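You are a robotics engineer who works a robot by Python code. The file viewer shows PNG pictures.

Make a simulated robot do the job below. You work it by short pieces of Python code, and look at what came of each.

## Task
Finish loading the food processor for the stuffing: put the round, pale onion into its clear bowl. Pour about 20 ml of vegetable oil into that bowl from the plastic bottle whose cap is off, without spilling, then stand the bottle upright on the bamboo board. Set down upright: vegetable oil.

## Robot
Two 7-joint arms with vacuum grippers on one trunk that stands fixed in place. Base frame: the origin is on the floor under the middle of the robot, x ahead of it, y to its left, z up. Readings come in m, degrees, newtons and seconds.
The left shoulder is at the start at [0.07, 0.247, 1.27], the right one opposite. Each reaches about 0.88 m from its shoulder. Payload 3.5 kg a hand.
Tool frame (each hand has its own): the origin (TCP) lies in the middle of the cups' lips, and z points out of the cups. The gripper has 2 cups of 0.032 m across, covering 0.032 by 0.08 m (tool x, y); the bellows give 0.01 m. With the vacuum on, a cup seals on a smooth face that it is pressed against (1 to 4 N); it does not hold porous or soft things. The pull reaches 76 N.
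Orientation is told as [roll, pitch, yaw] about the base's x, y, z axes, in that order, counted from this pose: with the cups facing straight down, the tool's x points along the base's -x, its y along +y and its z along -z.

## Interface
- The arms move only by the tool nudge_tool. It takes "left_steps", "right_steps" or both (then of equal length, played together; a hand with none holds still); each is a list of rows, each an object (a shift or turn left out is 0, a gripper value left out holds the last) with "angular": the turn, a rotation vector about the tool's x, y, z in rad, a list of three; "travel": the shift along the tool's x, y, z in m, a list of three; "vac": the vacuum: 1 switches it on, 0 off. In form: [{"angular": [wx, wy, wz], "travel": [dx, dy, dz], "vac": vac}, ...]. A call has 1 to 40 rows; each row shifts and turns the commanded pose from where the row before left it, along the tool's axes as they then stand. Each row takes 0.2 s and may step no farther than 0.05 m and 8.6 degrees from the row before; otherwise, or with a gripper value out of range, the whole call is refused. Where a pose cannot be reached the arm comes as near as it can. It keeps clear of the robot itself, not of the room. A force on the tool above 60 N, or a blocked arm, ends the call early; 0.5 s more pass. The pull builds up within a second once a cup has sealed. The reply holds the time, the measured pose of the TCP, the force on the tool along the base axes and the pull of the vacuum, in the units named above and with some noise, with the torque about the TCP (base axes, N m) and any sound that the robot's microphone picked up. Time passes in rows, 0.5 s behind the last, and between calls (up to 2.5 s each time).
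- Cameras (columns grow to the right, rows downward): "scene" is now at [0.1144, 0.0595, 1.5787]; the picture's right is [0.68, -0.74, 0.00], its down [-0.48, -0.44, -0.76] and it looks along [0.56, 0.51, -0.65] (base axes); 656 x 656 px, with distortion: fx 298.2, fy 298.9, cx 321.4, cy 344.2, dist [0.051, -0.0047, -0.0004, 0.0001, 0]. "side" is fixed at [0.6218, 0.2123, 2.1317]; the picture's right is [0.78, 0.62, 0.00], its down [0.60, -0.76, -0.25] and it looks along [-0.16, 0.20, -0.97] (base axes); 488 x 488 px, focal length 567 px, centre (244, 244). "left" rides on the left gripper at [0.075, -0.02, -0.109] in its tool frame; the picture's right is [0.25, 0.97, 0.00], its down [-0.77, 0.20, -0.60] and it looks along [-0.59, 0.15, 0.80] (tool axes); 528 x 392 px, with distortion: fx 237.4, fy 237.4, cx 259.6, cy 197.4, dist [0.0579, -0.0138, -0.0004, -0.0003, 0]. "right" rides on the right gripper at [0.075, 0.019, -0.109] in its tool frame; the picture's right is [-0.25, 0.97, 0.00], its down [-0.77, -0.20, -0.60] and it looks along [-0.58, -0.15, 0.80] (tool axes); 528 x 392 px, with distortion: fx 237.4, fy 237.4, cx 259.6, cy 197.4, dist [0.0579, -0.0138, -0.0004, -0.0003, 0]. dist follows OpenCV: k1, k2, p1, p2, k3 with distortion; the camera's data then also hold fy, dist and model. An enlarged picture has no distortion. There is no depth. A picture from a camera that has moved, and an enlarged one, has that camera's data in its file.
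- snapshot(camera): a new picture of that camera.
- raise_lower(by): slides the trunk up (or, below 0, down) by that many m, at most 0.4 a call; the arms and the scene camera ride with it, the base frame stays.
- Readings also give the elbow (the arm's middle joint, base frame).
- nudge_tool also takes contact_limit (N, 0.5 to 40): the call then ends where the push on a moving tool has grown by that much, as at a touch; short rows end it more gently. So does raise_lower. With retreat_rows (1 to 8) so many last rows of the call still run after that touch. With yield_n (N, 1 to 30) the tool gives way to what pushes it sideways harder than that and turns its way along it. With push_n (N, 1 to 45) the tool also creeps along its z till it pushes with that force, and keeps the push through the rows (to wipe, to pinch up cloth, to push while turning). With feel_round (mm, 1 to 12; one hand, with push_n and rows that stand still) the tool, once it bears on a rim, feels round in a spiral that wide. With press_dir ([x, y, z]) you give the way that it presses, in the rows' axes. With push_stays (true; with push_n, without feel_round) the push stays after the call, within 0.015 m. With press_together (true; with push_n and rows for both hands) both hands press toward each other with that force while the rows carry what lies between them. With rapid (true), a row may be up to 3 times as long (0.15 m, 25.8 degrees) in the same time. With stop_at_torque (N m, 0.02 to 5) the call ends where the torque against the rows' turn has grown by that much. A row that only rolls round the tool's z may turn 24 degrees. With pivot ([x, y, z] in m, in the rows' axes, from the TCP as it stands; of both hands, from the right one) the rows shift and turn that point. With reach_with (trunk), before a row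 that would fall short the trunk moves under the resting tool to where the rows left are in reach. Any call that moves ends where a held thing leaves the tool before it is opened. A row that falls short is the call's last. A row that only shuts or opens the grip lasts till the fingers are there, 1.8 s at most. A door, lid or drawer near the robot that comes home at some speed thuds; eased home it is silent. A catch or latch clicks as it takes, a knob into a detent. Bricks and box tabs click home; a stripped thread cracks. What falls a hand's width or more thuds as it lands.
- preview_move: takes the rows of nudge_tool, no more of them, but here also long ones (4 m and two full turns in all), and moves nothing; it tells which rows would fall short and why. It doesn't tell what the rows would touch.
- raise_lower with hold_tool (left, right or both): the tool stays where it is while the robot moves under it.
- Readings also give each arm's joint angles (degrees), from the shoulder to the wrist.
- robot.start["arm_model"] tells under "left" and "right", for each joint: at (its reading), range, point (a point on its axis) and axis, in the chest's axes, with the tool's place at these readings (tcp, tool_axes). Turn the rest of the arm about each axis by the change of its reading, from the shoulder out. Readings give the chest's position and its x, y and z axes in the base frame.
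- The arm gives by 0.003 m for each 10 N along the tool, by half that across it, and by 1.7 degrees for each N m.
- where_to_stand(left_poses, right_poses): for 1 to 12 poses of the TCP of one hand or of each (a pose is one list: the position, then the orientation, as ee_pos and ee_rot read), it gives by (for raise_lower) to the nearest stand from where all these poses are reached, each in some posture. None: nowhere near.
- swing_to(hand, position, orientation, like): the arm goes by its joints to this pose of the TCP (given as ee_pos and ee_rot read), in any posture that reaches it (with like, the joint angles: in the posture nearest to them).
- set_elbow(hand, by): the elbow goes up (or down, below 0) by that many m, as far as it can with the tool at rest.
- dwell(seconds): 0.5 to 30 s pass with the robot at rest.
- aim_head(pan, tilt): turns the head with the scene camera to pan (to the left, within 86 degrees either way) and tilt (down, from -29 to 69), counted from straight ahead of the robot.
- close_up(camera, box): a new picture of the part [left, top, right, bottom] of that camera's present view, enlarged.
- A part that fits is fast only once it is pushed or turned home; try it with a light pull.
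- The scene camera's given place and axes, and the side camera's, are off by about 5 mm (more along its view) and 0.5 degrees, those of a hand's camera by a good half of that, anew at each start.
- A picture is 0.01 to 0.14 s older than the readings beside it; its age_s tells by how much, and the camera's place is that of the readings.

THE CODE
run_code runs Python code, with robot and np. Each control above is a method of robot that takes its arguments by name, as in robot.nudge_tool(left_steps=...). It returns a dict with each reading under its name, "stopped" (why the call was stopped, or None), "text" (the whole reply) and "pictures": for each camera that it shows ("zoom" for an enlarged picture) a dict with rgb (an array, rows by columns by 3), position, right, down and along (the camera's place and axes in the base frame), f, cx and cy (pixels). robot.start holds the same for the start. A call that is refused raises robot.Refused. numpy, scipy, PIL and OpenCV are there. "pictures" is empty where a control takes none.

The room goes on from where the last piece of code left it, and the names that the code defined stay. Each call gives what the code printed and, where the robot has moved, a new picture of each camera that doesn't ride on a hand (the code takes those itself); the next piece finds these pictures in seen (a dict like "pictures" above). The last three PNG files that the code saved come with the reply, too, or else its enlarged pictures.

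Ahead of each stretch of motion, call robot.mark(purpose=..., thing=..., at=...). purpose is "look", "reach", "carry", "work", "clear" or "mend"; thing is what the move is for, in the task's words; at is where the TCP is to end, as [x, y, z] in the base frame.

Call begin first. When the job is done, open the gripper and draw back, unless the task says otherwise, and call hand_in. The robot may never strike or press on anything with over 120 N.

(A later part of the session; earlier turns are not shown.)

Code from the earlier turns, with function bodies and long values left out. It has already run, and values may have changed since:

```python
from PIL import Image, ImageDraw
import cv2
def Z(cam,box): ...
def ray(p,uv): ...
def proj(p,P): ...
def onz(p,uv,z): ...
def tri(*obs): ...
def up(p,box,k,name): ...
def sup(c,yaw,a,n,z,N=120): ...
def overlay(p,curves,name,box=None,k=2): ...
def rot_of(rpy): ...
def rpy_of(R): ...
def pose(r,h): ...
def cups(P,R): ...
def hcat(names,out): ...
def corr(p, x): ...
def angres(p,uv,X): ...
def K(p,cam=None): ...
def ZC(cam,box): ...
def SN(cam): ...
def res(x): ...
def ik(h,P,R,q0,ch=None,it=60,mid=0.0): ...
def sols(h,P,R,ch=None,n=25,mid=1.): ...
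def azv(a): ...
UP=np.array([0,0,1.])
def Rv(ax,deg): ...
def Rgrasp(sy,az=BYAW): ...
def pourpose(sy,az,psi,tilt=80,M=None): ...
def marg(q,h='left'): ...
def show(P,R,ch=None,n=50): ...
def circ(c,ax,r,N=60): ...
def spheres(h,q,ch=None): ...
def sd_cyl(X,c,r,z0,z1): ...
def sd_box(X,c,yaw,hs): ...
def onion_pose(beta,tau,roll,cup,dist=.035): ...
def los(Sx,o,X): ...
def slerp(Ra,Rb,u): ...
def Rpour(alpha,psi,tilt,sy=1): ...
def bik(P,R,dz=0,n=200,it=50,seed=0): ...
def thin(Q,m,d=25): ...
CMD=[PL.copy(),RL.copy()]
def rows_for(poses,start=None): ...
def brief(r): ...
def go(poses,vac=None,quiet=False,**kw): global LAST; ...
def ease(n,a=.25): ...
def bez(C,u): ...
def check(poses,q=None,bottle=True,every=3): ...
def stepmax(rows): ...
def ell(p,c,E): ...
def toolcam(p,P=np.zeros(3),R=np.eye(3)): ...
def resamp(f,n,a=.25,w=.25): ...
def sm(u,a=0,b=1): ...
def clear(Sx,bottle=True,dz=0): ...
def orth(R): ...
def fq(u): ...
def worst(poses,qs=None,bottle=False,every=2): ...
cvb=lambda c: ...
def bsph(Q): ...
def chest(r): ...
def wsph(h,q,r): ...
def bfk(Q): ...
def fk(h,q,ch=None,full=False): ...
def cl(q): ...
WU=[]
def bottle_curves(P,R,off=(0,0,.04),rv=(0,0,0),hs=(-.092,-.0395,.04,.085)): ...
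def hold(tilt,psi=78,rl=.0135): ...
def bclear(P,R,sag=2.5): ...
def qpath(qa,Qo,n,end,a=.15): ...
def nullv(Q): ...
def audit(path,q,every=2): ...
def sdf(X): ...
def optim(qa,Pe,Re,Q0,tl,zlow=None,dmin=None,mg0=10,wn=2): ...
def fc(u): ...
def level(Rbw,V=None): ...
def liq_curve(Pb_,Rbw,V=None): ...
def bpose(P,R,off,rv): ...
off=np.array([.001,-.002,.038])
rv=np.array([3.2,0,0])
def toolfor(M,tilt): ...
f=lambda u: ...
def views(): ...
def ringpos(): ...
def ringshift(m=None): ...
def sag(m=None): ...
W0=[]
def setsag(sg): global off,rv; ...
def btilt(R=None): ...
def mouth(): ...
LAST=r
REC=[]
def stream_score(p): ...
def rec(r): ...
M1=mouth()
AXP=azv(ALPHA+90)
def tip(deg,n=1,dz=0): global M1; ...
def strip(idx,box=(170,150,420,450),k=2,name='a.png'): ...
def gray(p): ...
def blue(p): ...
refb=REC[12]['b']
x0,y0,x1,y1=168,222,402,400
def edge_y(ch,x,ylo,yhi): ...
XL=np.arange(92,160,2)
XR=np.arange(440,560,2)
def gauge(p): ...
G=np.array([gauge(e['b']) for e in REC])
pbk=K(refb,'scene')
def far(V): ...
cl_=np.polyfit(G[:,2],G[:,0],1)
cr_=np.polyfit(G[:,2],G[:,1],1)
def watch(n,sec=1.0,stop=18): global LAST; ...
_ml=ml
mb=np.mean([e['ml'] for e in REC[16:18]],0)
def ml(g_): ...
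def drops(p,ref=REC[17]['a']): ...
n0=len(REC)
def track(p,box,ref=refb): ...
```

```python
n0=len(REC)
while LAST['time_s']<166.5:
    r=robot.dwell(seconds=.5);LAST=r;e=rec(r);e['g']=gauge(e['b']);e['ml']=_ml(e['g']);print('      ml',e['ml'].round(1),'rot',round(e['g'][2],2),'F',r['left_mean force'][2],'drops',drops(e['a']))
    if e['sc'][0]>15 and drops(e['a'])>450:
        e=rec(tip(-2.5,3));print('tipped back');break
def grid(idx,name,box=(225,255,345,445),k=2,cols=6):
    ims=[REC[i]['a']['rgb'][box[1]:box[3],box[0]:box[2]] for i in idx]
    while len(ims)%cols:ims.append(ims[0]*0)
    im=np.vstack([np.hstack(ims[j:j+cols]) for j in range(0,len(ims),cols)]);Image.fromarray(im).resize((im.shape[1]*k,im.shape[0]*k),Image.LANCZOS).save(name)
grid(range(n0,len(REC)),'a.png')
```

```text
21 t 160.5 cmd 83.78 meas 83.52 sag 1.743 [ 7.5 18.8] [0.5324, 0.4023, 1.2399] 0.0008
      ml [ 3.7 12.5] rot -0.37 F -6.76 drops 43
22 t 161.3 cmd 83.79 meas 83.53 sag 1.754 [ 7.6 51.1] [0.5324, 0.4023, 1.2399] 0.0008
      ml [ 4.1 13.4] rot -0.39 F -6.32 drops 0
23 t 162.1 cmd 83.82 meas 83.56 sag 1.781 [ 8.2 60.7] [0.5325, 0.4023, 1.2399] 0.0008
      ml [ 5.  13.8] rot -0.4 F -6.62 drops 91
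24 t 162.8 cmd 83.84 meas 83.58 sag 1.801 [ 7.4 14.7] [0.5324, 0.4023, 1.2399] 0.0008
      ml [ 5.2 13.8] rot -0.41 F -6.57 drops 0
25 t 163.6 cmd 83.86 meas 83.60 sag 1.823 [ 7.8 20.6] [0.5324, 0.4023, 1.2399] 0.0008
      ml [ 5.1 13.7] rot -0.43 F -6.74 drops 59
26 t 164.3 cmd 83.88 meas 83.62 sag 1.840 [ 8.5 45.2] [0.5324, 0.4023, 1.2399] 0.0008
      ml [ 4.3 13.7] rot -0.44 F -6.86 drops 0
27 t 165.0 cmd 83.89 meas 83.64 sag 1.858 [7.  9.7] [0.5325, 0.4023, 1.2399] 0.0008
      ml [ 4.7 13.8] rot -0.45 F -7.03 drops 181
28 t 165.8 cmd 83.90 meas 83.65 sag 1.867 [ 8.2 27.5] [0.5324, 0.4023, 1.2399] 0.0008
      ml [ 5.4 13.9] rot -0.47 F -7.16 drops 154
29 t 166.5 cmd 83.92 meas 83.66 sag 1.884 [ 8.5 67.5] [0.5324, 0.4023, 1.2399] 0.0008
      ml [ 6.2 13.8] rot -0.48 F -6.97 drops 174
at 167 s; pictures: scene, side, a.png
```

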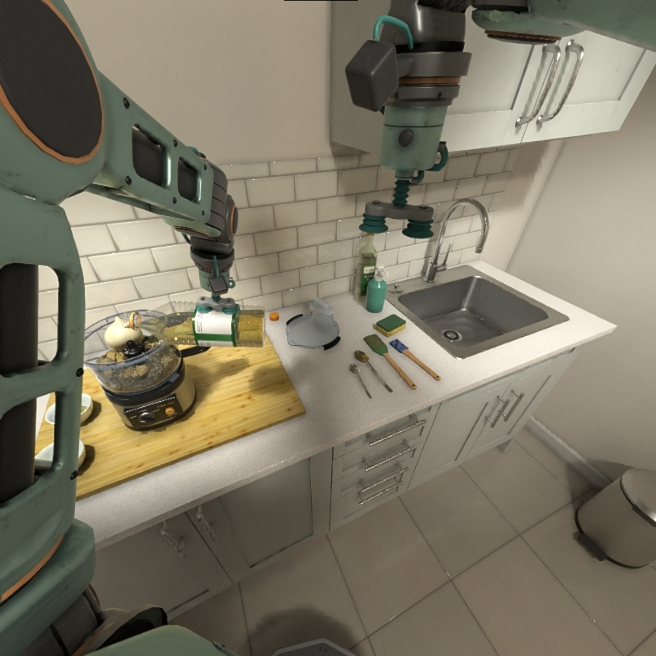

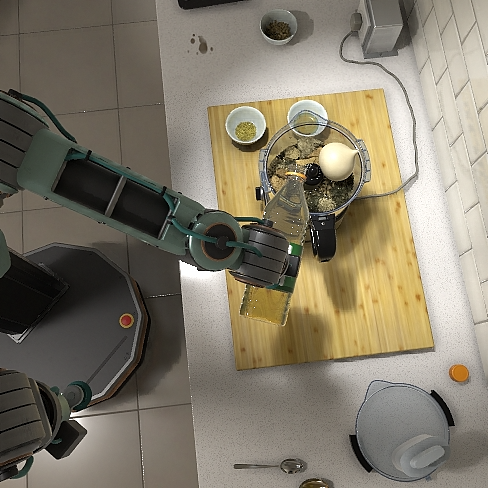

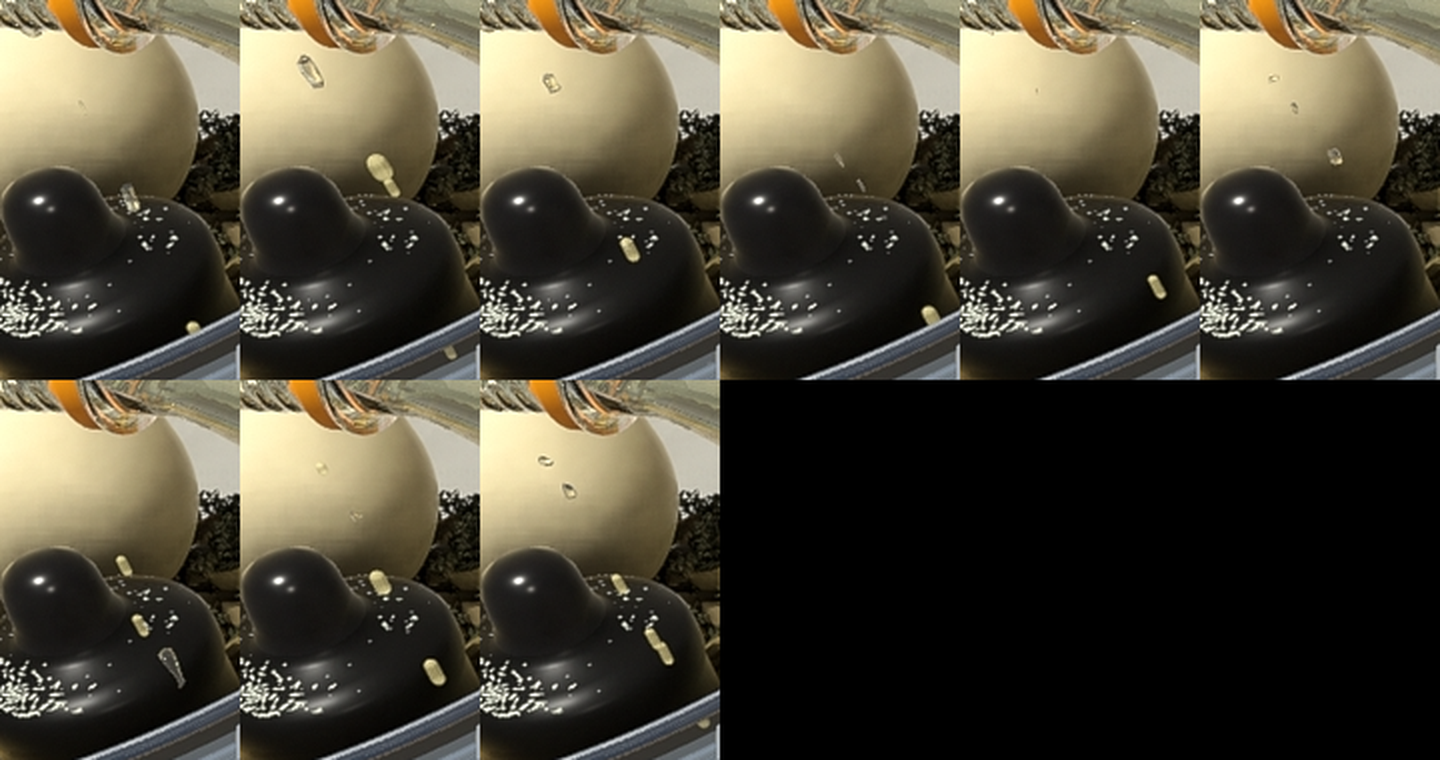

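```python
pa=K(REC[17]['a'],'scene');setsag(REC[-1]['sag']);Pb_,Rb_=bpose(*CMD,off,rv);Mn=mouth();lip=Mn-UP*.0135
zs=np.linspace(0,.1,101);uv=proj(pa,lip-np.outer(zs,UP));dline=(uv[60]-uv[40]);dline/=np.linalg.norm(dline)
Xs=lip-UP*.05;vd=Xs-pa['position'];side_=np.cross(vd,UP);side_/=np.linalg.norm(side_);dp=proj(pa,Xs+side_*.001)[0]-proj(pa,Xs)[0]
PXMM=abs(dp[0]-dp[1]*dline[0]/dline[1]);print('row px per mm',PXMM,uv[[0,20,40,60,80]])
ROWS=np.arange(358,412);VEL=np.sqrt(2*9.81*np.interp(ROWS,uv[:,1]+3,zs)+.01)
BG=np.median([gray(REC[i]['a']) for i in range(14,30)],0)
def flow(p):
    g=gray(p);w=[]
    for y in ROWS:
        xc=int(np.interp(y,uv[:,1],uv[:,0]));xs=slice(xc-50,xc+16);bg=BG[y,xs];d=(g[y,xs]-bg);ok=bg<75
        m=np.clip((d-15)/55,0,1)*ok;i=np.argmax(np.convolve(m,np.ones(7),'same'));lo,hi=max(0,i-9),i+10
        full=np.where(m[lo:hi]>.5)[0]
        if len(full):
            mm=m[lo:hi].copy();mm[full[0]+1:full[-1]]=1;w.append(mm.sum()/PXMM)
        else:w.append(0)
    w=np.array(w);return float(np.mean(np.pi*w**2/4*VEL)),float((w>0).mean()),float(np.median(w[w>0])) if (w>0).any() else 0
for i in range(11,30):print(i,REC[i]['t'],np.round(flow(REC[i]['a']),2))
print(np.mean([flow(REC[i]['a'])[0] for i in range(18,30)]))
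```

```text
row px per mm 3.5335814038891713 [[240.2014 250.8336]
 [263.6751 296.7712]
 [286.2018 340.8557]
 [307.8377 383.197 ]
 [328.6348 423.8965]]
11 149.4 [0.01 0.11 0.25]
12 150.2 [0.   0.04 0.34]
13 150.8 [0.5  0.28 1.66]
14 151.8 [0.   0.02 0.2 ]
15 152.8 [0.   0.02 0.19]
16 153.8 [0.   0.02 0.2 ]
17 154.8 [0.   0.02 0.2 ]
18 155.5 [1.25 0.5  1.98]
19 156.4 [0.02 0.04 0.57]
20 157.4 [0.62 0.31 1.67]
21 160.5 [0.11 0.06 1.83]
22 161.3 [0. 0. 0.]
23 162.1 [0.6  0.24 1.98]
24 162.8 [0.29 0.11 1.67]
25 163.6 [0.52 0.24 1.7 ]
26 164.3 [0. 0. 0.]
27 165.0 [1.25 0.59 1.4 ]
28 165.8 [1.26 0.37 2.25]
29 166.5 [1.02 0.41 1.72]
0.578430401069717
at 167 s; pictures: none, as the robot has not moved
```

```python
n1=len(REC);vs=4.5;tp=REC[-1]['t'];qp=.7;g29=REC[-1]['ml'].mean();gb=None;vg=None;LOG=[]
robot.mark(purpose='work',thing='pour vegetable oil into the bowl',at=toolfor(M1,84.3)[0].round(3).tolist())
r=tip(.5,3)
for k in range(30):
    e=rec(r);e['g']=gauge(e['b']);e['ml']=_ml(e['g']);fl=flow(e['a']);Qn=fl[0]*.85
    vs+=(e['t']-tp)*((qp+Qn)/2 if k else qp);tp=e['t'];qp=Qn
    if k==1:gb=e['ml'].mean()-vs
    vg=vs if gb is None else e['ml'].mean()-gb
    LOG.append((e['t'],Qn,vs,vg));print('      flow',np.round(fl,2),'stream sum %.1f gauge sum %.1f'%(vs,vg),e['ml'].round(1),'rot %.2f'%e['g'][2])
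    lead=.9*np.mean([x[1] for x in LOG[-2:]])
    if (vs+vg)/2+lead>=19 or max(vs,vg)+lead>=22 or e['ml'].mean()-g29>24 or abs(r['chest position'][1])>.01:break
    r=robot.dwell(seconds=.5);LAST=r
P,R=CMD;us=[.3,.6,.85,1]
r=go([(M1+Rv(AXP,-5*u)@(P-M1)+UP*.006*u,Rv(AXP,-5*u)@R) for u in us]);M1=M1+UP*.006
e=rec(r)
grid(range(n1,len(REC)),'a.png')
```

```text
30 t 167.5 cmd 84.45 meas 84.19 sag 1.914 [21.3 79.6] [0.5318, 0.4018, 1.2415] 0.0009
      flow [1.26 0.33 2.27] stream sum 5.2 gauge sum 5.2 [ 2.2 12.9] rot -0.84
31 t 168.3 cmd 84.47 meas 84.21 sag 1.932 [ 9.1 89.4] [0.5317, 0.4017, 1.2414] 0.0008
      flow [0.98 0.33 2.02] stream sum 6.0 gauge sum 6.0 [12.2 18.4] rot -0.85
32 t 169.1 cmd 84.50 meas 84.24 sag 1.959 [ 7.8 85.3] [0.5316, 0.4017, 1.2415] 0.0008
      flow [0.72 0.17 2.52] stream sum 6.5 gauge sum 6.1 [12.9 18.2] rot -0.86
33 t 169.8 cmd 84.53 meas 84.27 sag 1.989 [17.5 59.4] [0.5316, 0.4017, 1.2415] 0.0009
      flow [1.5  0.48 1.71] stream sum 7.2 gauge sum 7.1 [14.  18.9] rot -0.88
34 t 170.6 cmd 84.53 meas 84.27 sag 1.992 [ 9.1 86.6] [0.5316, 0.4017, 1.2415] 0.0009
      flow [0.16 0.24 0.66] stream sum 7.8 gauge sum 10.1 [17.8 21.1] rot -0.89
35 t 171.3 cmd 84.55 meas 84.29 sag 2.014 [ 9.2 50.4] [0.5316, 0.4017, 1.2415] 0.0008
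      flow [0.42 0.31 1.13] stream sum 7.9 gauge sum 11.0 [18.1 22.6] rot -0.90
36 t 172.1 cmd 84.57 meas 84.31 sag 2.032 [24.2 67.7] [0.5316, 0.4017, 1.2415] 0.0008
      flow [1.54 0.52 1.73] stream sum 8.6 gauge sum 16.1 [19.8 31.2] rot -0.92
37 t 173.2 cmd 84.60 meas 84.34 sag 2.063 [12.1 66.1] [0.5316, 0.4017, 1.2415] 0.0008
      flow [0.19 0.26 0.64] stream sum 9.4 gauge sum 20.5 [24.7 35. ] rot -0.94
38 t 173.9 cmd 84.62 meas 84.36 sag 2.083 [14.1 69.7] [0.5316, 0.4017, 1.2415] 0.0008
      flow [0.06 0.07 0.76] stream sum 9.5 gauge sum 21.6 [27.9 34.1] rot -0.95
39 t 174.7 cmd 84.65 meas 84.39 sag 2.114 [ 8.  76.7] [0.5316, 0.4017, 1.2415] 0.0008
      flow [0.07 0.13 0.85] stream sum 9.5 gauge sum 22.0 [28.7 34. ] rot -0.96
t 176.0 stop None pos [0.5302, 0.3997, 1.2328] rot [15.5, -7.0, 23.4] F [-0.2, -0.6, -6.5] T [-0.17, -0.02, -0.03] pull 75.7 q [152.8, -3.8, -17.5, 99.8, 8.4, -50.6, 3.9] chest [0.001, 0.0007, 1.2706]
  err mm [-2.4 -1.9  0.6] deg [-0.02 -0.16 -0.23]
40 t 176.0 cmd 79.62 meas 79.70 sag 2.084 [7.  9.8] [0.5302, 0.3997, 1.2328] 0.0007
at 176 s; pictures: scene, side, a.png
```

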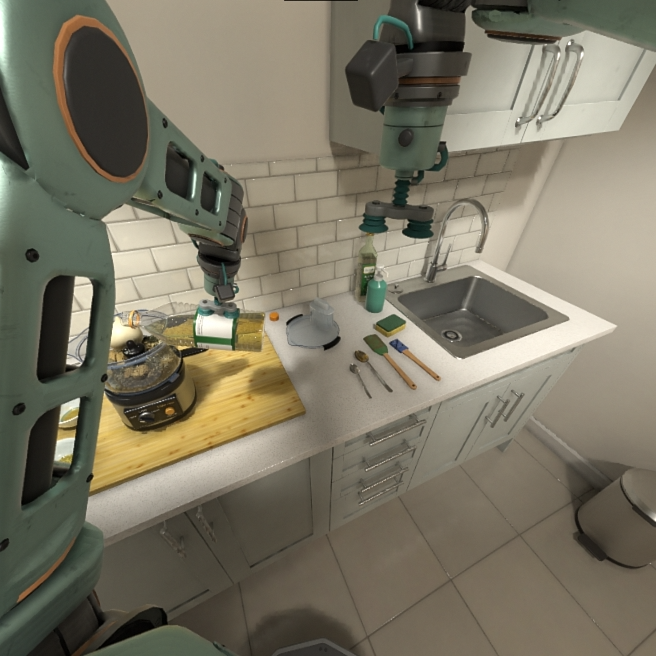

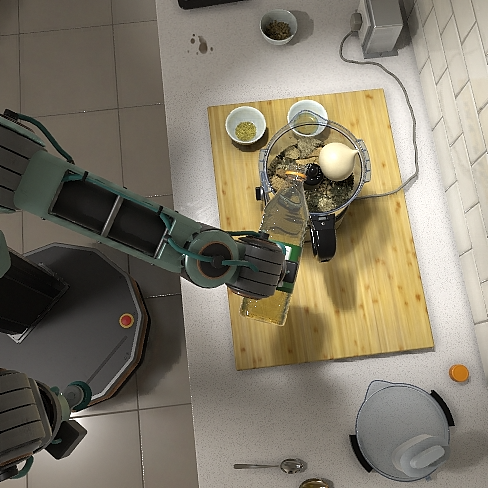

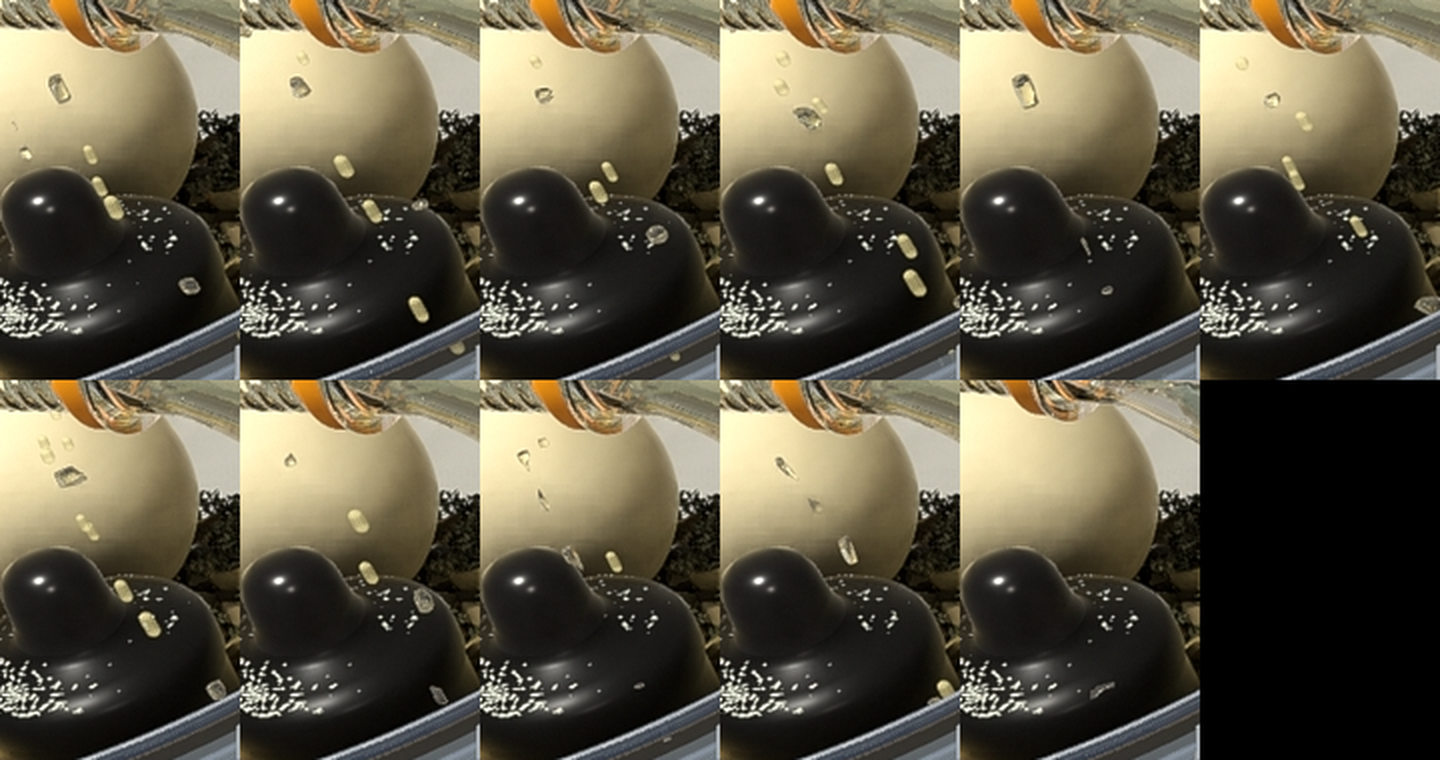

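```python
W1=[]
for i in range(2):
    r=robot.dwell(seconds=30);LAST=r;W1.append(r['left_mean force']);e=rec(r);e['g']=gauge(e['b']);print('  mean',r['left_mean force'],r['right_mean force'],'gauge',_ml(e['g']).round(1),np.round(e['g'],2),'pull',r['left_pull'])
print(W0,W1,WU)
w0=(30*sum(w[2] for w in W0)+4*sum(w[2] for w in WU))/76;print('before',w0,'after',np.mean(W1,0)[2],'ml',(np.mean(W1,0)[2]-w0)/9.81/.92*1000,(np.mean(W1,0)[2]-np.mean(W0,0)[2])/9.81/.92*1000)
Image.fromarray(np.hstack([REC[2]['a']['rgb'],REC[-1]['a']['rgb']])).save('a.png')
Image.fromarray(np.vstack([REC[i]['b']['rgb'][140:430,0:620] for i in(0,-2)])).resize((1240,1160),Image.LANCZOS).save('b.png')
```

```text
41 t 208.7 cmd 80.23 meas 80.32 sag 2.698 [7.2 8.9] [0.5303, 0.3998, 1.2331] 0.0008
  mean [-0.05, 0.0, -6.49] [0.0, -0.01, -0.07] gauge [20.4 30.2] [206.07 179.48   1.94   1.  ] pull 75.6
42 t 238.7 cmd 80.76 meas 80.94 sag 3.222 [7.4 9.3] [0.5303, 0.3998, 1.2331] 0.0008
  mean [0.02, 0.0, -6.54] [0.06, 0.0, 0.01] gauge [15.4 25. ] [205.3  180.98   1.59   1.  ] pull 75.2
[[0.02, 0.01, -6.61], [0.02, -0.04, -6.66]] [[-0.05, 0.0, -6.49], [0.02, 0.0, -6.54]] [[-0.01, 0.09, -6.77], [-0.01, 0.08, -6.86], [-0.05, -0.04, -6.67], [0.18, 0.03, -6.57]]
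before -6.652368421052631 after -6.515000000000001 ml 15.220540381668048 13.296104241457167
at 239 s; pictures: scene, side, a.png, b.png
```

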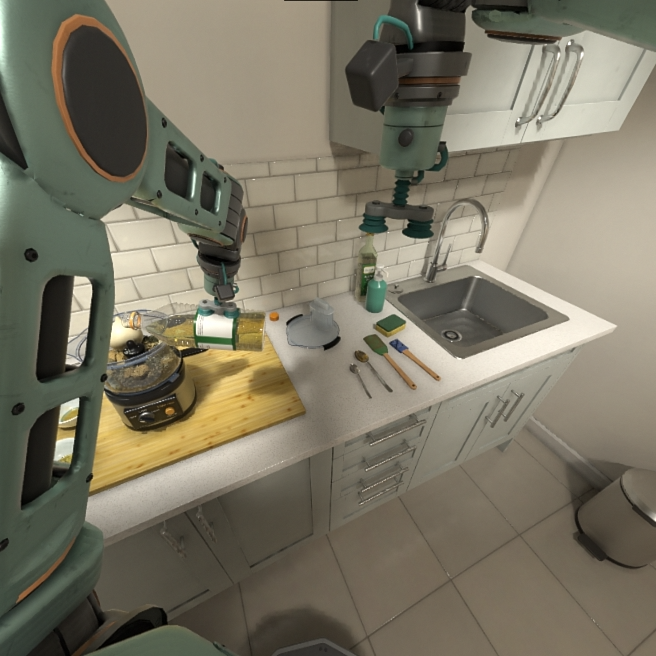

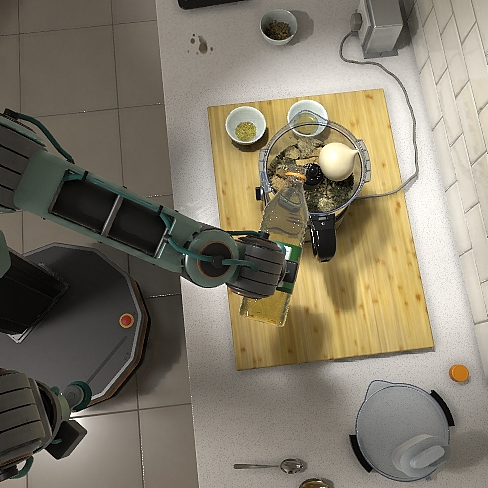

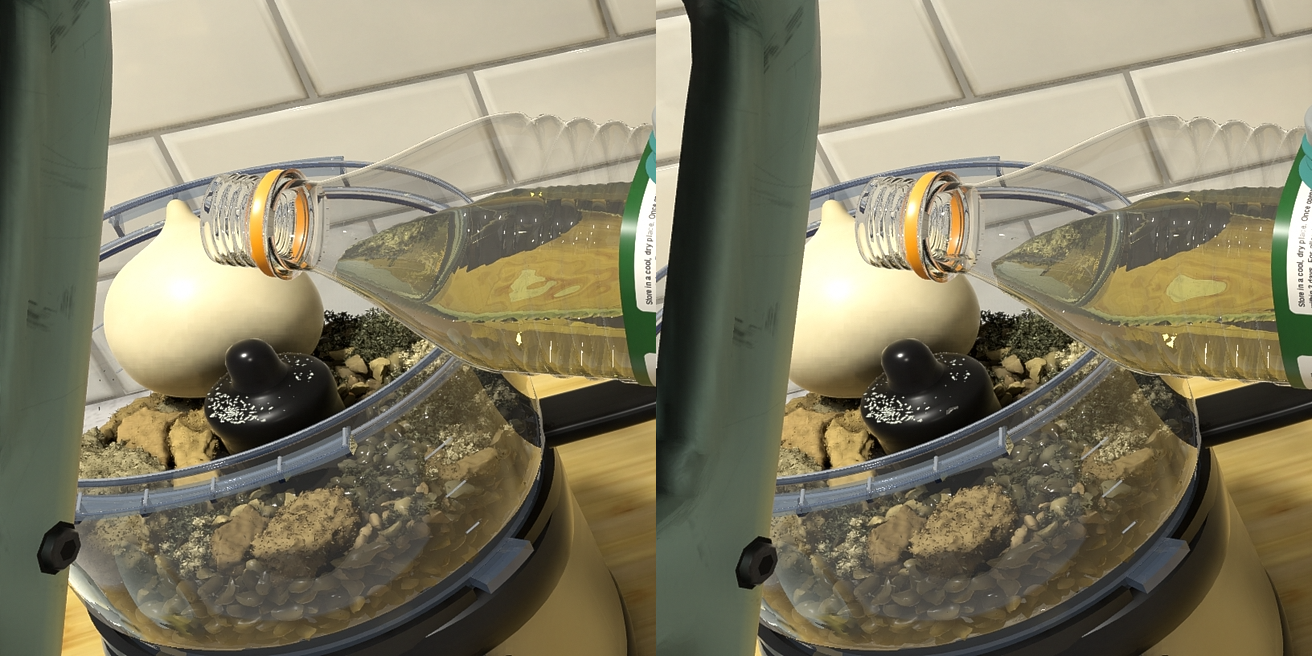

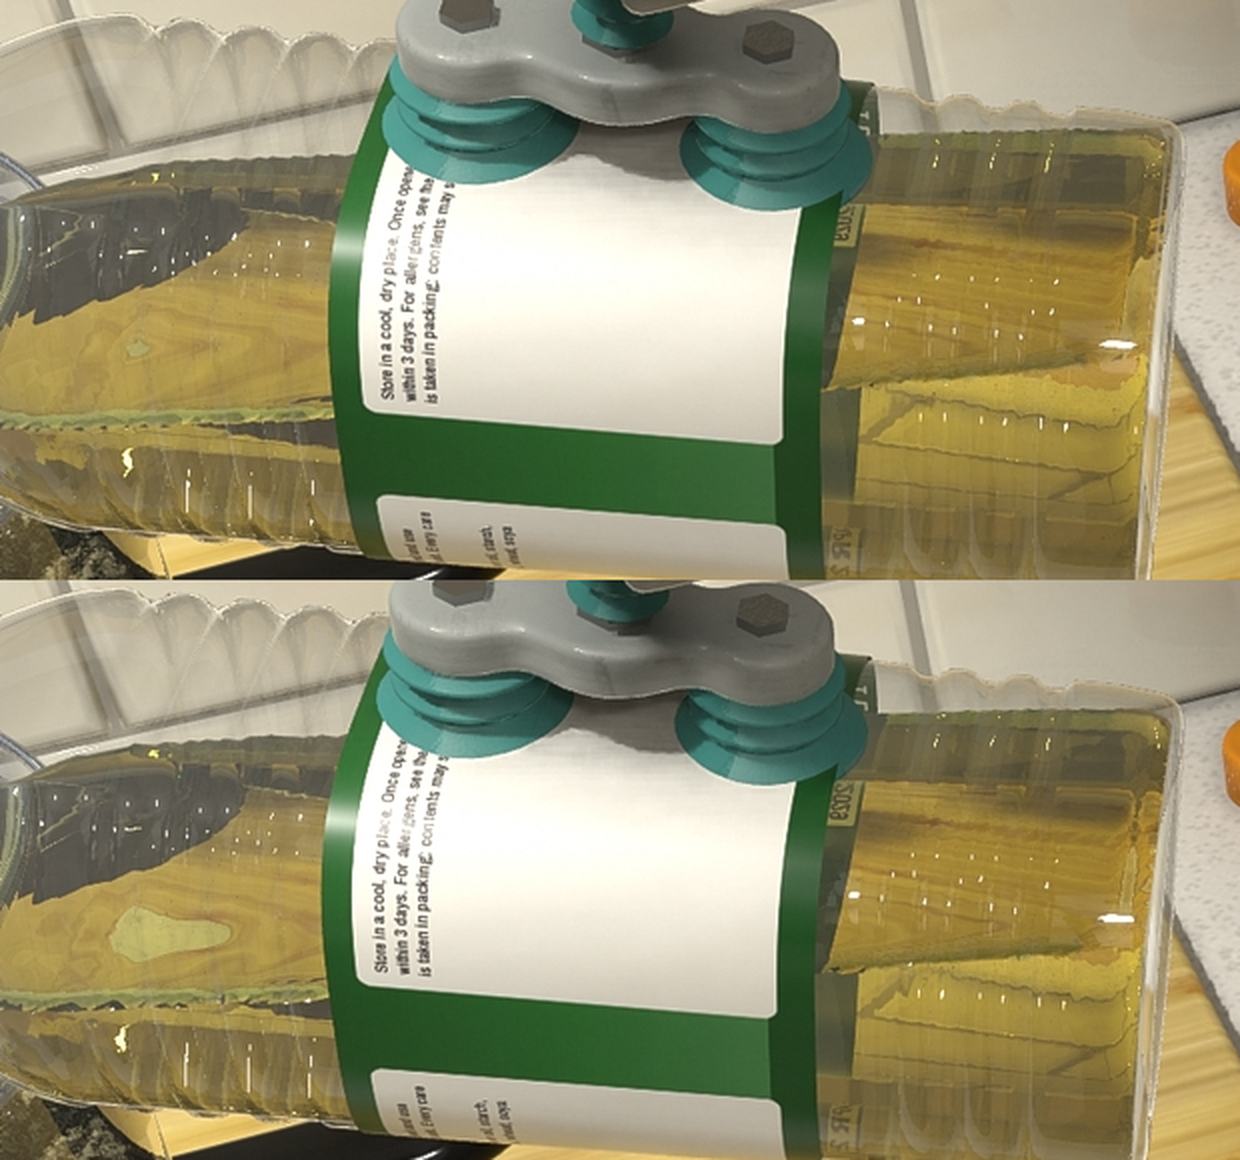

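```python
for i in range(2):
    r=robot.dwell(seconds=30);LAST=r;W1.append(r['left_mean force']);e=rec(r);e['g']=gauge(e['b']);print('  mean',r['left_mean force'],r['right_mean force'],'gauge',_ml(e['g']).round(1),np.round(e['g'],2),'pull',r['left_pull'])
print('ml',(np.mean(W1,0)[2]+6.657)/9.81/.92*1000)
def fpose(e):
    setsag(e['sag']);return bpose(*pose(e['r'],'left'),off,rv)
Pr_,Rr_=fpose(REC[12])
LP=np.vstack([sup([0,0],0,.0395,3.4,h_,73)[:,[0,2,1]] for h_ in np.linspace(.063,.137,8)])
Wp=Pr_+LP@Rr_.T;uvr=proj(pbk,Wp);nrm=(LP*[1,0,1])@Rr_.T
k=(uvr[:,0]>x0)&(uvr[:,0]<x1)&(uvr[:,1]>y0)&(uvr[:,1]<y1)&(((pbk['position']-Wp)*nrm).sum(1)>0);LP=LP[k];uvr=uvr[k]
def model_gauge(e,V):
    global Pb_,Rb_
    Pb_,Rb_=fpose(e);u=proj(pbk,Pb_+LP@Rb_.T);A=np.linalg.lstsq(np.c_[u,np.ones(len(u))],uvr,rcond=None)[0]
    y=far(V);o=[]
    for xm,yy in zip((XL.mean(),XR.mean()),y):
        q=np.array([xm,yy,1])@A;o.append(q[1]+.045*(q[0]-xm))
    return np.array(o),Pb_[2]+level(Rb_,V)
RES=[]
for i,e in enumerate(REC):
    g_=gauge(e['b']);mg_,zw=model_gauge(e,660);d=(np.array(g_[:2])-mg_)/[.118,.113];RES.append(d);print(i,e['t'],'tilt %.2f'%e['meas'],d.round(1),round(.6*d[0]+.4*d[1],1),'z %.4f'%zw)
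```

```text
43 t 268.6 cmd 81.30 meas 81.38 sag 3.767 [7.7 9.6] [0.5316, 0.4017, 1.2325] 0.0008
  mean [-0.08, 0.01, -6.44] [0.03, 0.01, 0.04] gauge [40.1 45. ] [208.05 185.33   1.24   1.  ] pull 75.5
44 t 298.6 cmd 81.93 meas 82.01 sag 4.392 [7.6 9.7] [0.5316, 0.4017, 1.2325] 0.0009
  mean [0.02, 0.0, -6.39] [-0.02, -0.04, 0.03] gauge [31.  38.5] [206.82 186.67   0.9    1.  ] pull 75.5
ml 21.273766786331525
0 142.1 tilt 80.16 [-23.5 -32.2] -27.0 z 1.2000
1 142.8 tilt 80.36 [-10.9 -27.1] -17.4 z 1.2013
2 143.4 tilt 80.78 [-14.6 -39.8] -24.7 z 1.2039
3 144.3 tilt 81.10 [-17.7 -27.4] -21.6 z 1.2049
4 145.0 tilt 81.30 [-23.1 -42.5] -30.9 z 1.2052
5 145.7 tilt 81.62 [-10.  -41.1] -22.4 z 1.2055
6 146.5 tilt 81.85 [-12.7 -27.7] -18.7 z 1.2061
7 147.1 tilt 81.87 [-20.8 -22.2] -21.4 z 1.2063
8 147.7 tilt 82.18 [-16.3 -23.3] -19.1 z 1.2064
9 148.5 tilt 82.61 [ -3.9 -31.4] -14.9 z 1.2075
10 148.9 tilt 82.61 [-23.9 -33.3] -27.7 z 1.2075
11 149.4 tilt 82.92 [-19.6 -43.6] -29.2 z 1.2086
12 150.2 tilt 82.93 [-24.8 -34.3] -28.6 z 1.2083
13 150.8 tilt 83.16 [-17.9 -38.1] -26.0 z 1.2086
14 151.8 tilt 83.28 [-22.8 -34.7] -27.6 z 1.2085
15 152.8 tilt 83.32 [-22.7 -35.3] -27.8 z 1.2085
16 153.8 tilt 83.35 [-23.  -35.5] -28.0 z 1.2085
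17 154.8 tilt 83.37 [-23.5 -35.6] -28.4 z 1.2085
18 155.5 tilt 83.38 [-12.7 -28.5] -19.0 z 1.2088
19 156.4 tilt 83.41 [-16.4 -30.1] -21.9 z 1.2088
20 157.4 tilt 83.43 [-14.  -26.1] -18.9 z 1.2088
21 160.5 tilt 83.52 [-14.6 -26.2] -19.2 z 1.2087
22 161.3 tilt 83.53 [-14.2 -24.9] -18.5 z 1.2087
23 162.1 tilt 83.56 [-13.3 -24.6] -17.8 z 1.2087
24 162.8 tilt 83.58 [-12.8 -24.5] -17.5 z 1.2087
25 163.6 tilt 83.60 [-12.9 -24.6] -17.6 z 1.2086
26 164.3 tilt 83.62 [-13.6 -24.4] -17.9 z 1.2086
27 165.0 tilt 83.64 [-13.2 -24.4] -17.7 z 1.2086
28 165.8 tilt 83.65 [-12.3 -23.7] -16.9 z 1.2086
29 166.5 tilt 83.66 [-11.4 -23.7] -16.3 z 1.2086
30 167.5 tilt 84.19 [-14.2 -24.1] -18.2 z 1.2100
31 168.3 tilt 84.21 [ -3.5 -18.1] -9.3 z 1.2099
32 169.1 tilt 84.24 [ -2.9 -18.8] -9.2 z 1.2100
33 169.8 tilt 84.27 [ -1.6 -18.2] -8.2 z 1.2099
34 170.6 tilt 84.27 [  2.2 -15.4] -4.8 z 1.2099
35 171.3 tilt 84.29 [  2.7 -13.9] -4.0 z 1.2099
36 172.1 tilt 84.31 [ 4.4 -5.3] 0.5 z 1.2099
37 173.2 tilt 84.34 [ 9.5 -1.3] 5.2 z 1.2099
38 173.9 tilt 84.36 [12.8 -2.2] 6.8 z 1.2099
39 174.7 tilt 84.39 [13.9 -2.4] 7.4 z 1.2099
40 176.0 tilt 79.70 [20.5  8. ] 15.5 z 1.2030
41 208.7 tilt 80.32 [15.  -0.6] 8.8 z 1.2029
42 238.7 tilt 80.94 [12.4 -7.4] 4.5 z 1.2026
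43 268.6 tilt 81.38 [35.4 13.4] 26.6 z 1.2017
44 298.6 tilt 82.01 [32.   7.8] 22.3 z 1.2013
at 299 s; pictures: scene, side, 336_zoom.png, 337_zoom.png, 338_zoom.png
```

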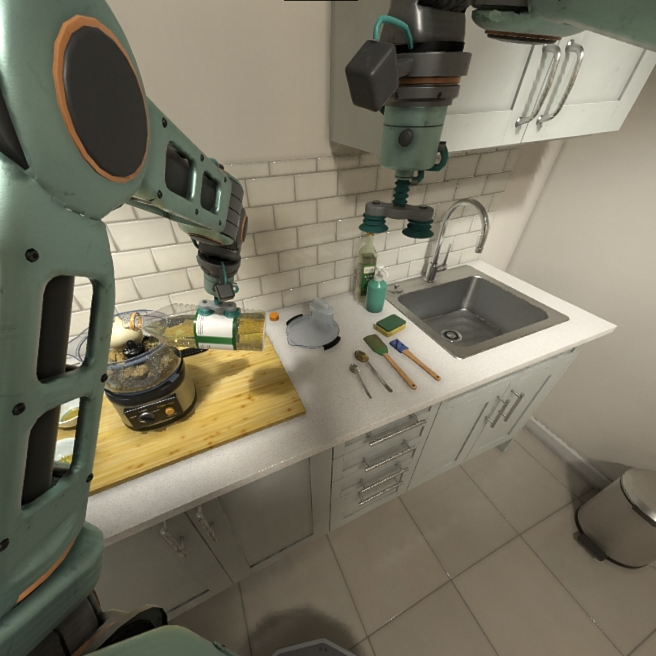

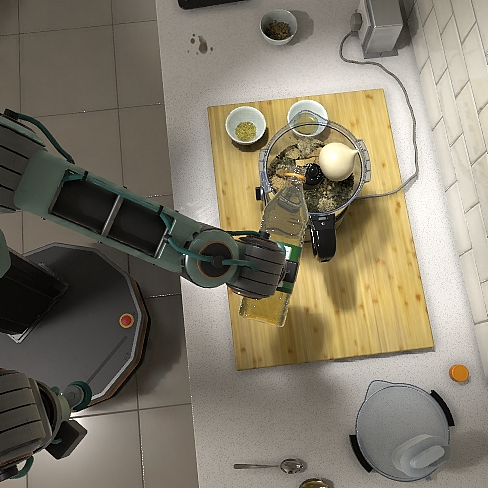

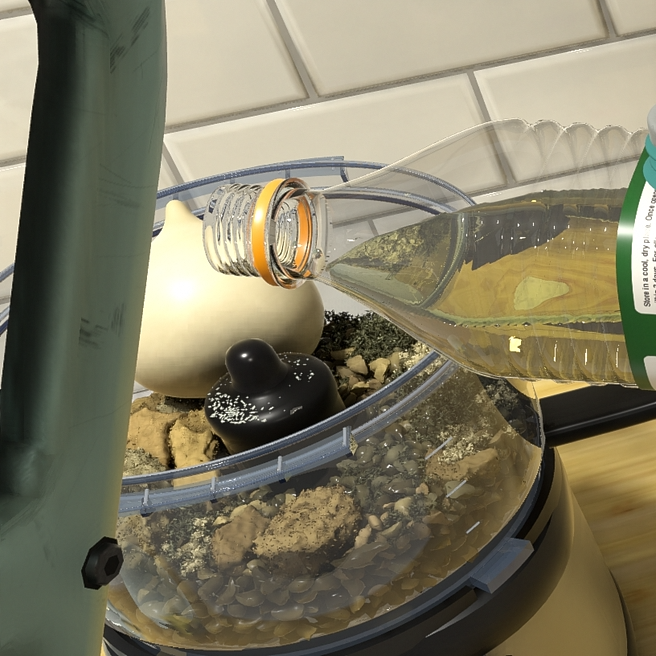

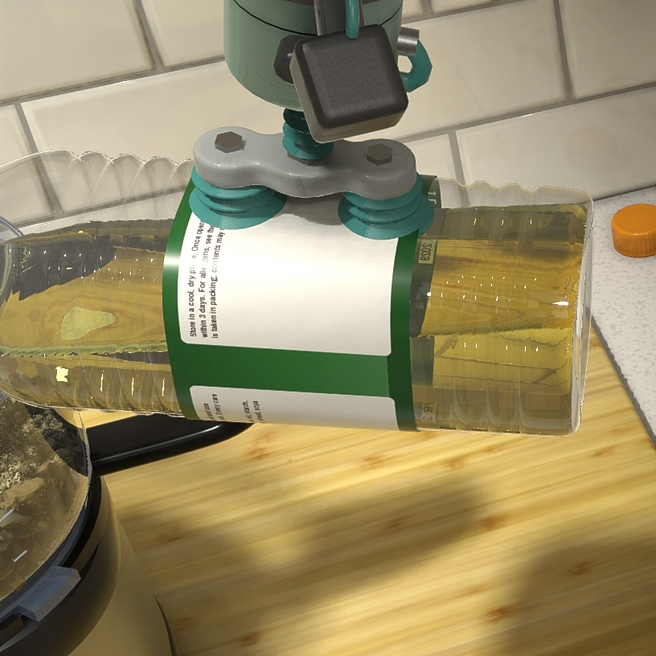

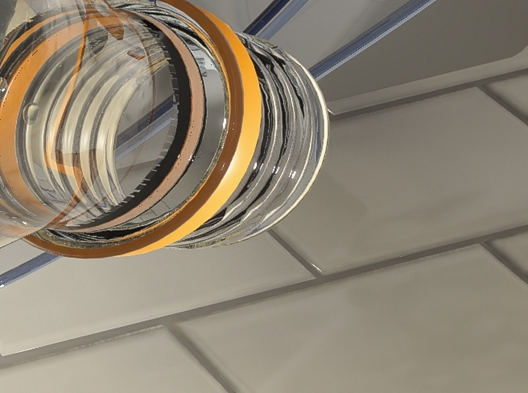

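```python
a=Z('scene',[80,320,240,480]);Image.fromarray(a['rgb']).resize((1100,1100),Image.LANCZOS).save('a.png')
b=Z('side',[230,120,400,290]);Image.fromarray(b['rgb']).resize((976,976),Image.LANCZOS).save('b.png')
c=robot.snapshot(camera='left')['pictures']['left'];setsag(REC[-1]['sag']);overlay(toolcam(c,*CMD),bottle_curves(*CMD,off,rv),'c.png',k=2)
print(REC[-1]['r']['text'])
```

```text
time_s: 298.6
left_ee_pos: [0.5316, 0.4017, 1.2325]
left_ee_rot: [15.5, -6.9, 23.5]
left_contact_force: [0.4, 0.7, -6.4]
left_mean force: [0.02, 0.0, -6.39]
left_wrist_torque: [-0.23, 0.05, -0.01]
left_pull: 75.5
left_joint angles: [152.9, -3.8, -17.5, 99.6, 8.5, -51.0, 3.9]
left_elbow: [0.258, 0.2339, 1.5732]
right_ee_pos: [0.4704, 0.0685, 1.4573]
right_ee_rot: [0.0, 0.3, 0.0]
right_contact_force: [-0.1, 0.9, 0.5]
right_mean force: [-0.02, -0.04, 0.03]
right_wrist_torque: [0.03, 0.01, -0.04]
right_pull: 0.0
right_joint angles: [156.2, -13.3, 35.1, 55.8, -24.1, -98.2, 60.9]
right_elbow: [0.2325, -0.1482, 1.5749]
trunk travel left (down, up): [-0.766, 0.074]
chest position: [0.001, 0.0009, 1.2706]
chest axes: [[1.0, 0.0, -0.0006], [0.0, 1.0, -0.0002], [0.0006, 0.0002, 1.0]]
head pan, tilt: [20.1, 40.6]
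at 299 s; pictures: a.png, b.png, c.png
```

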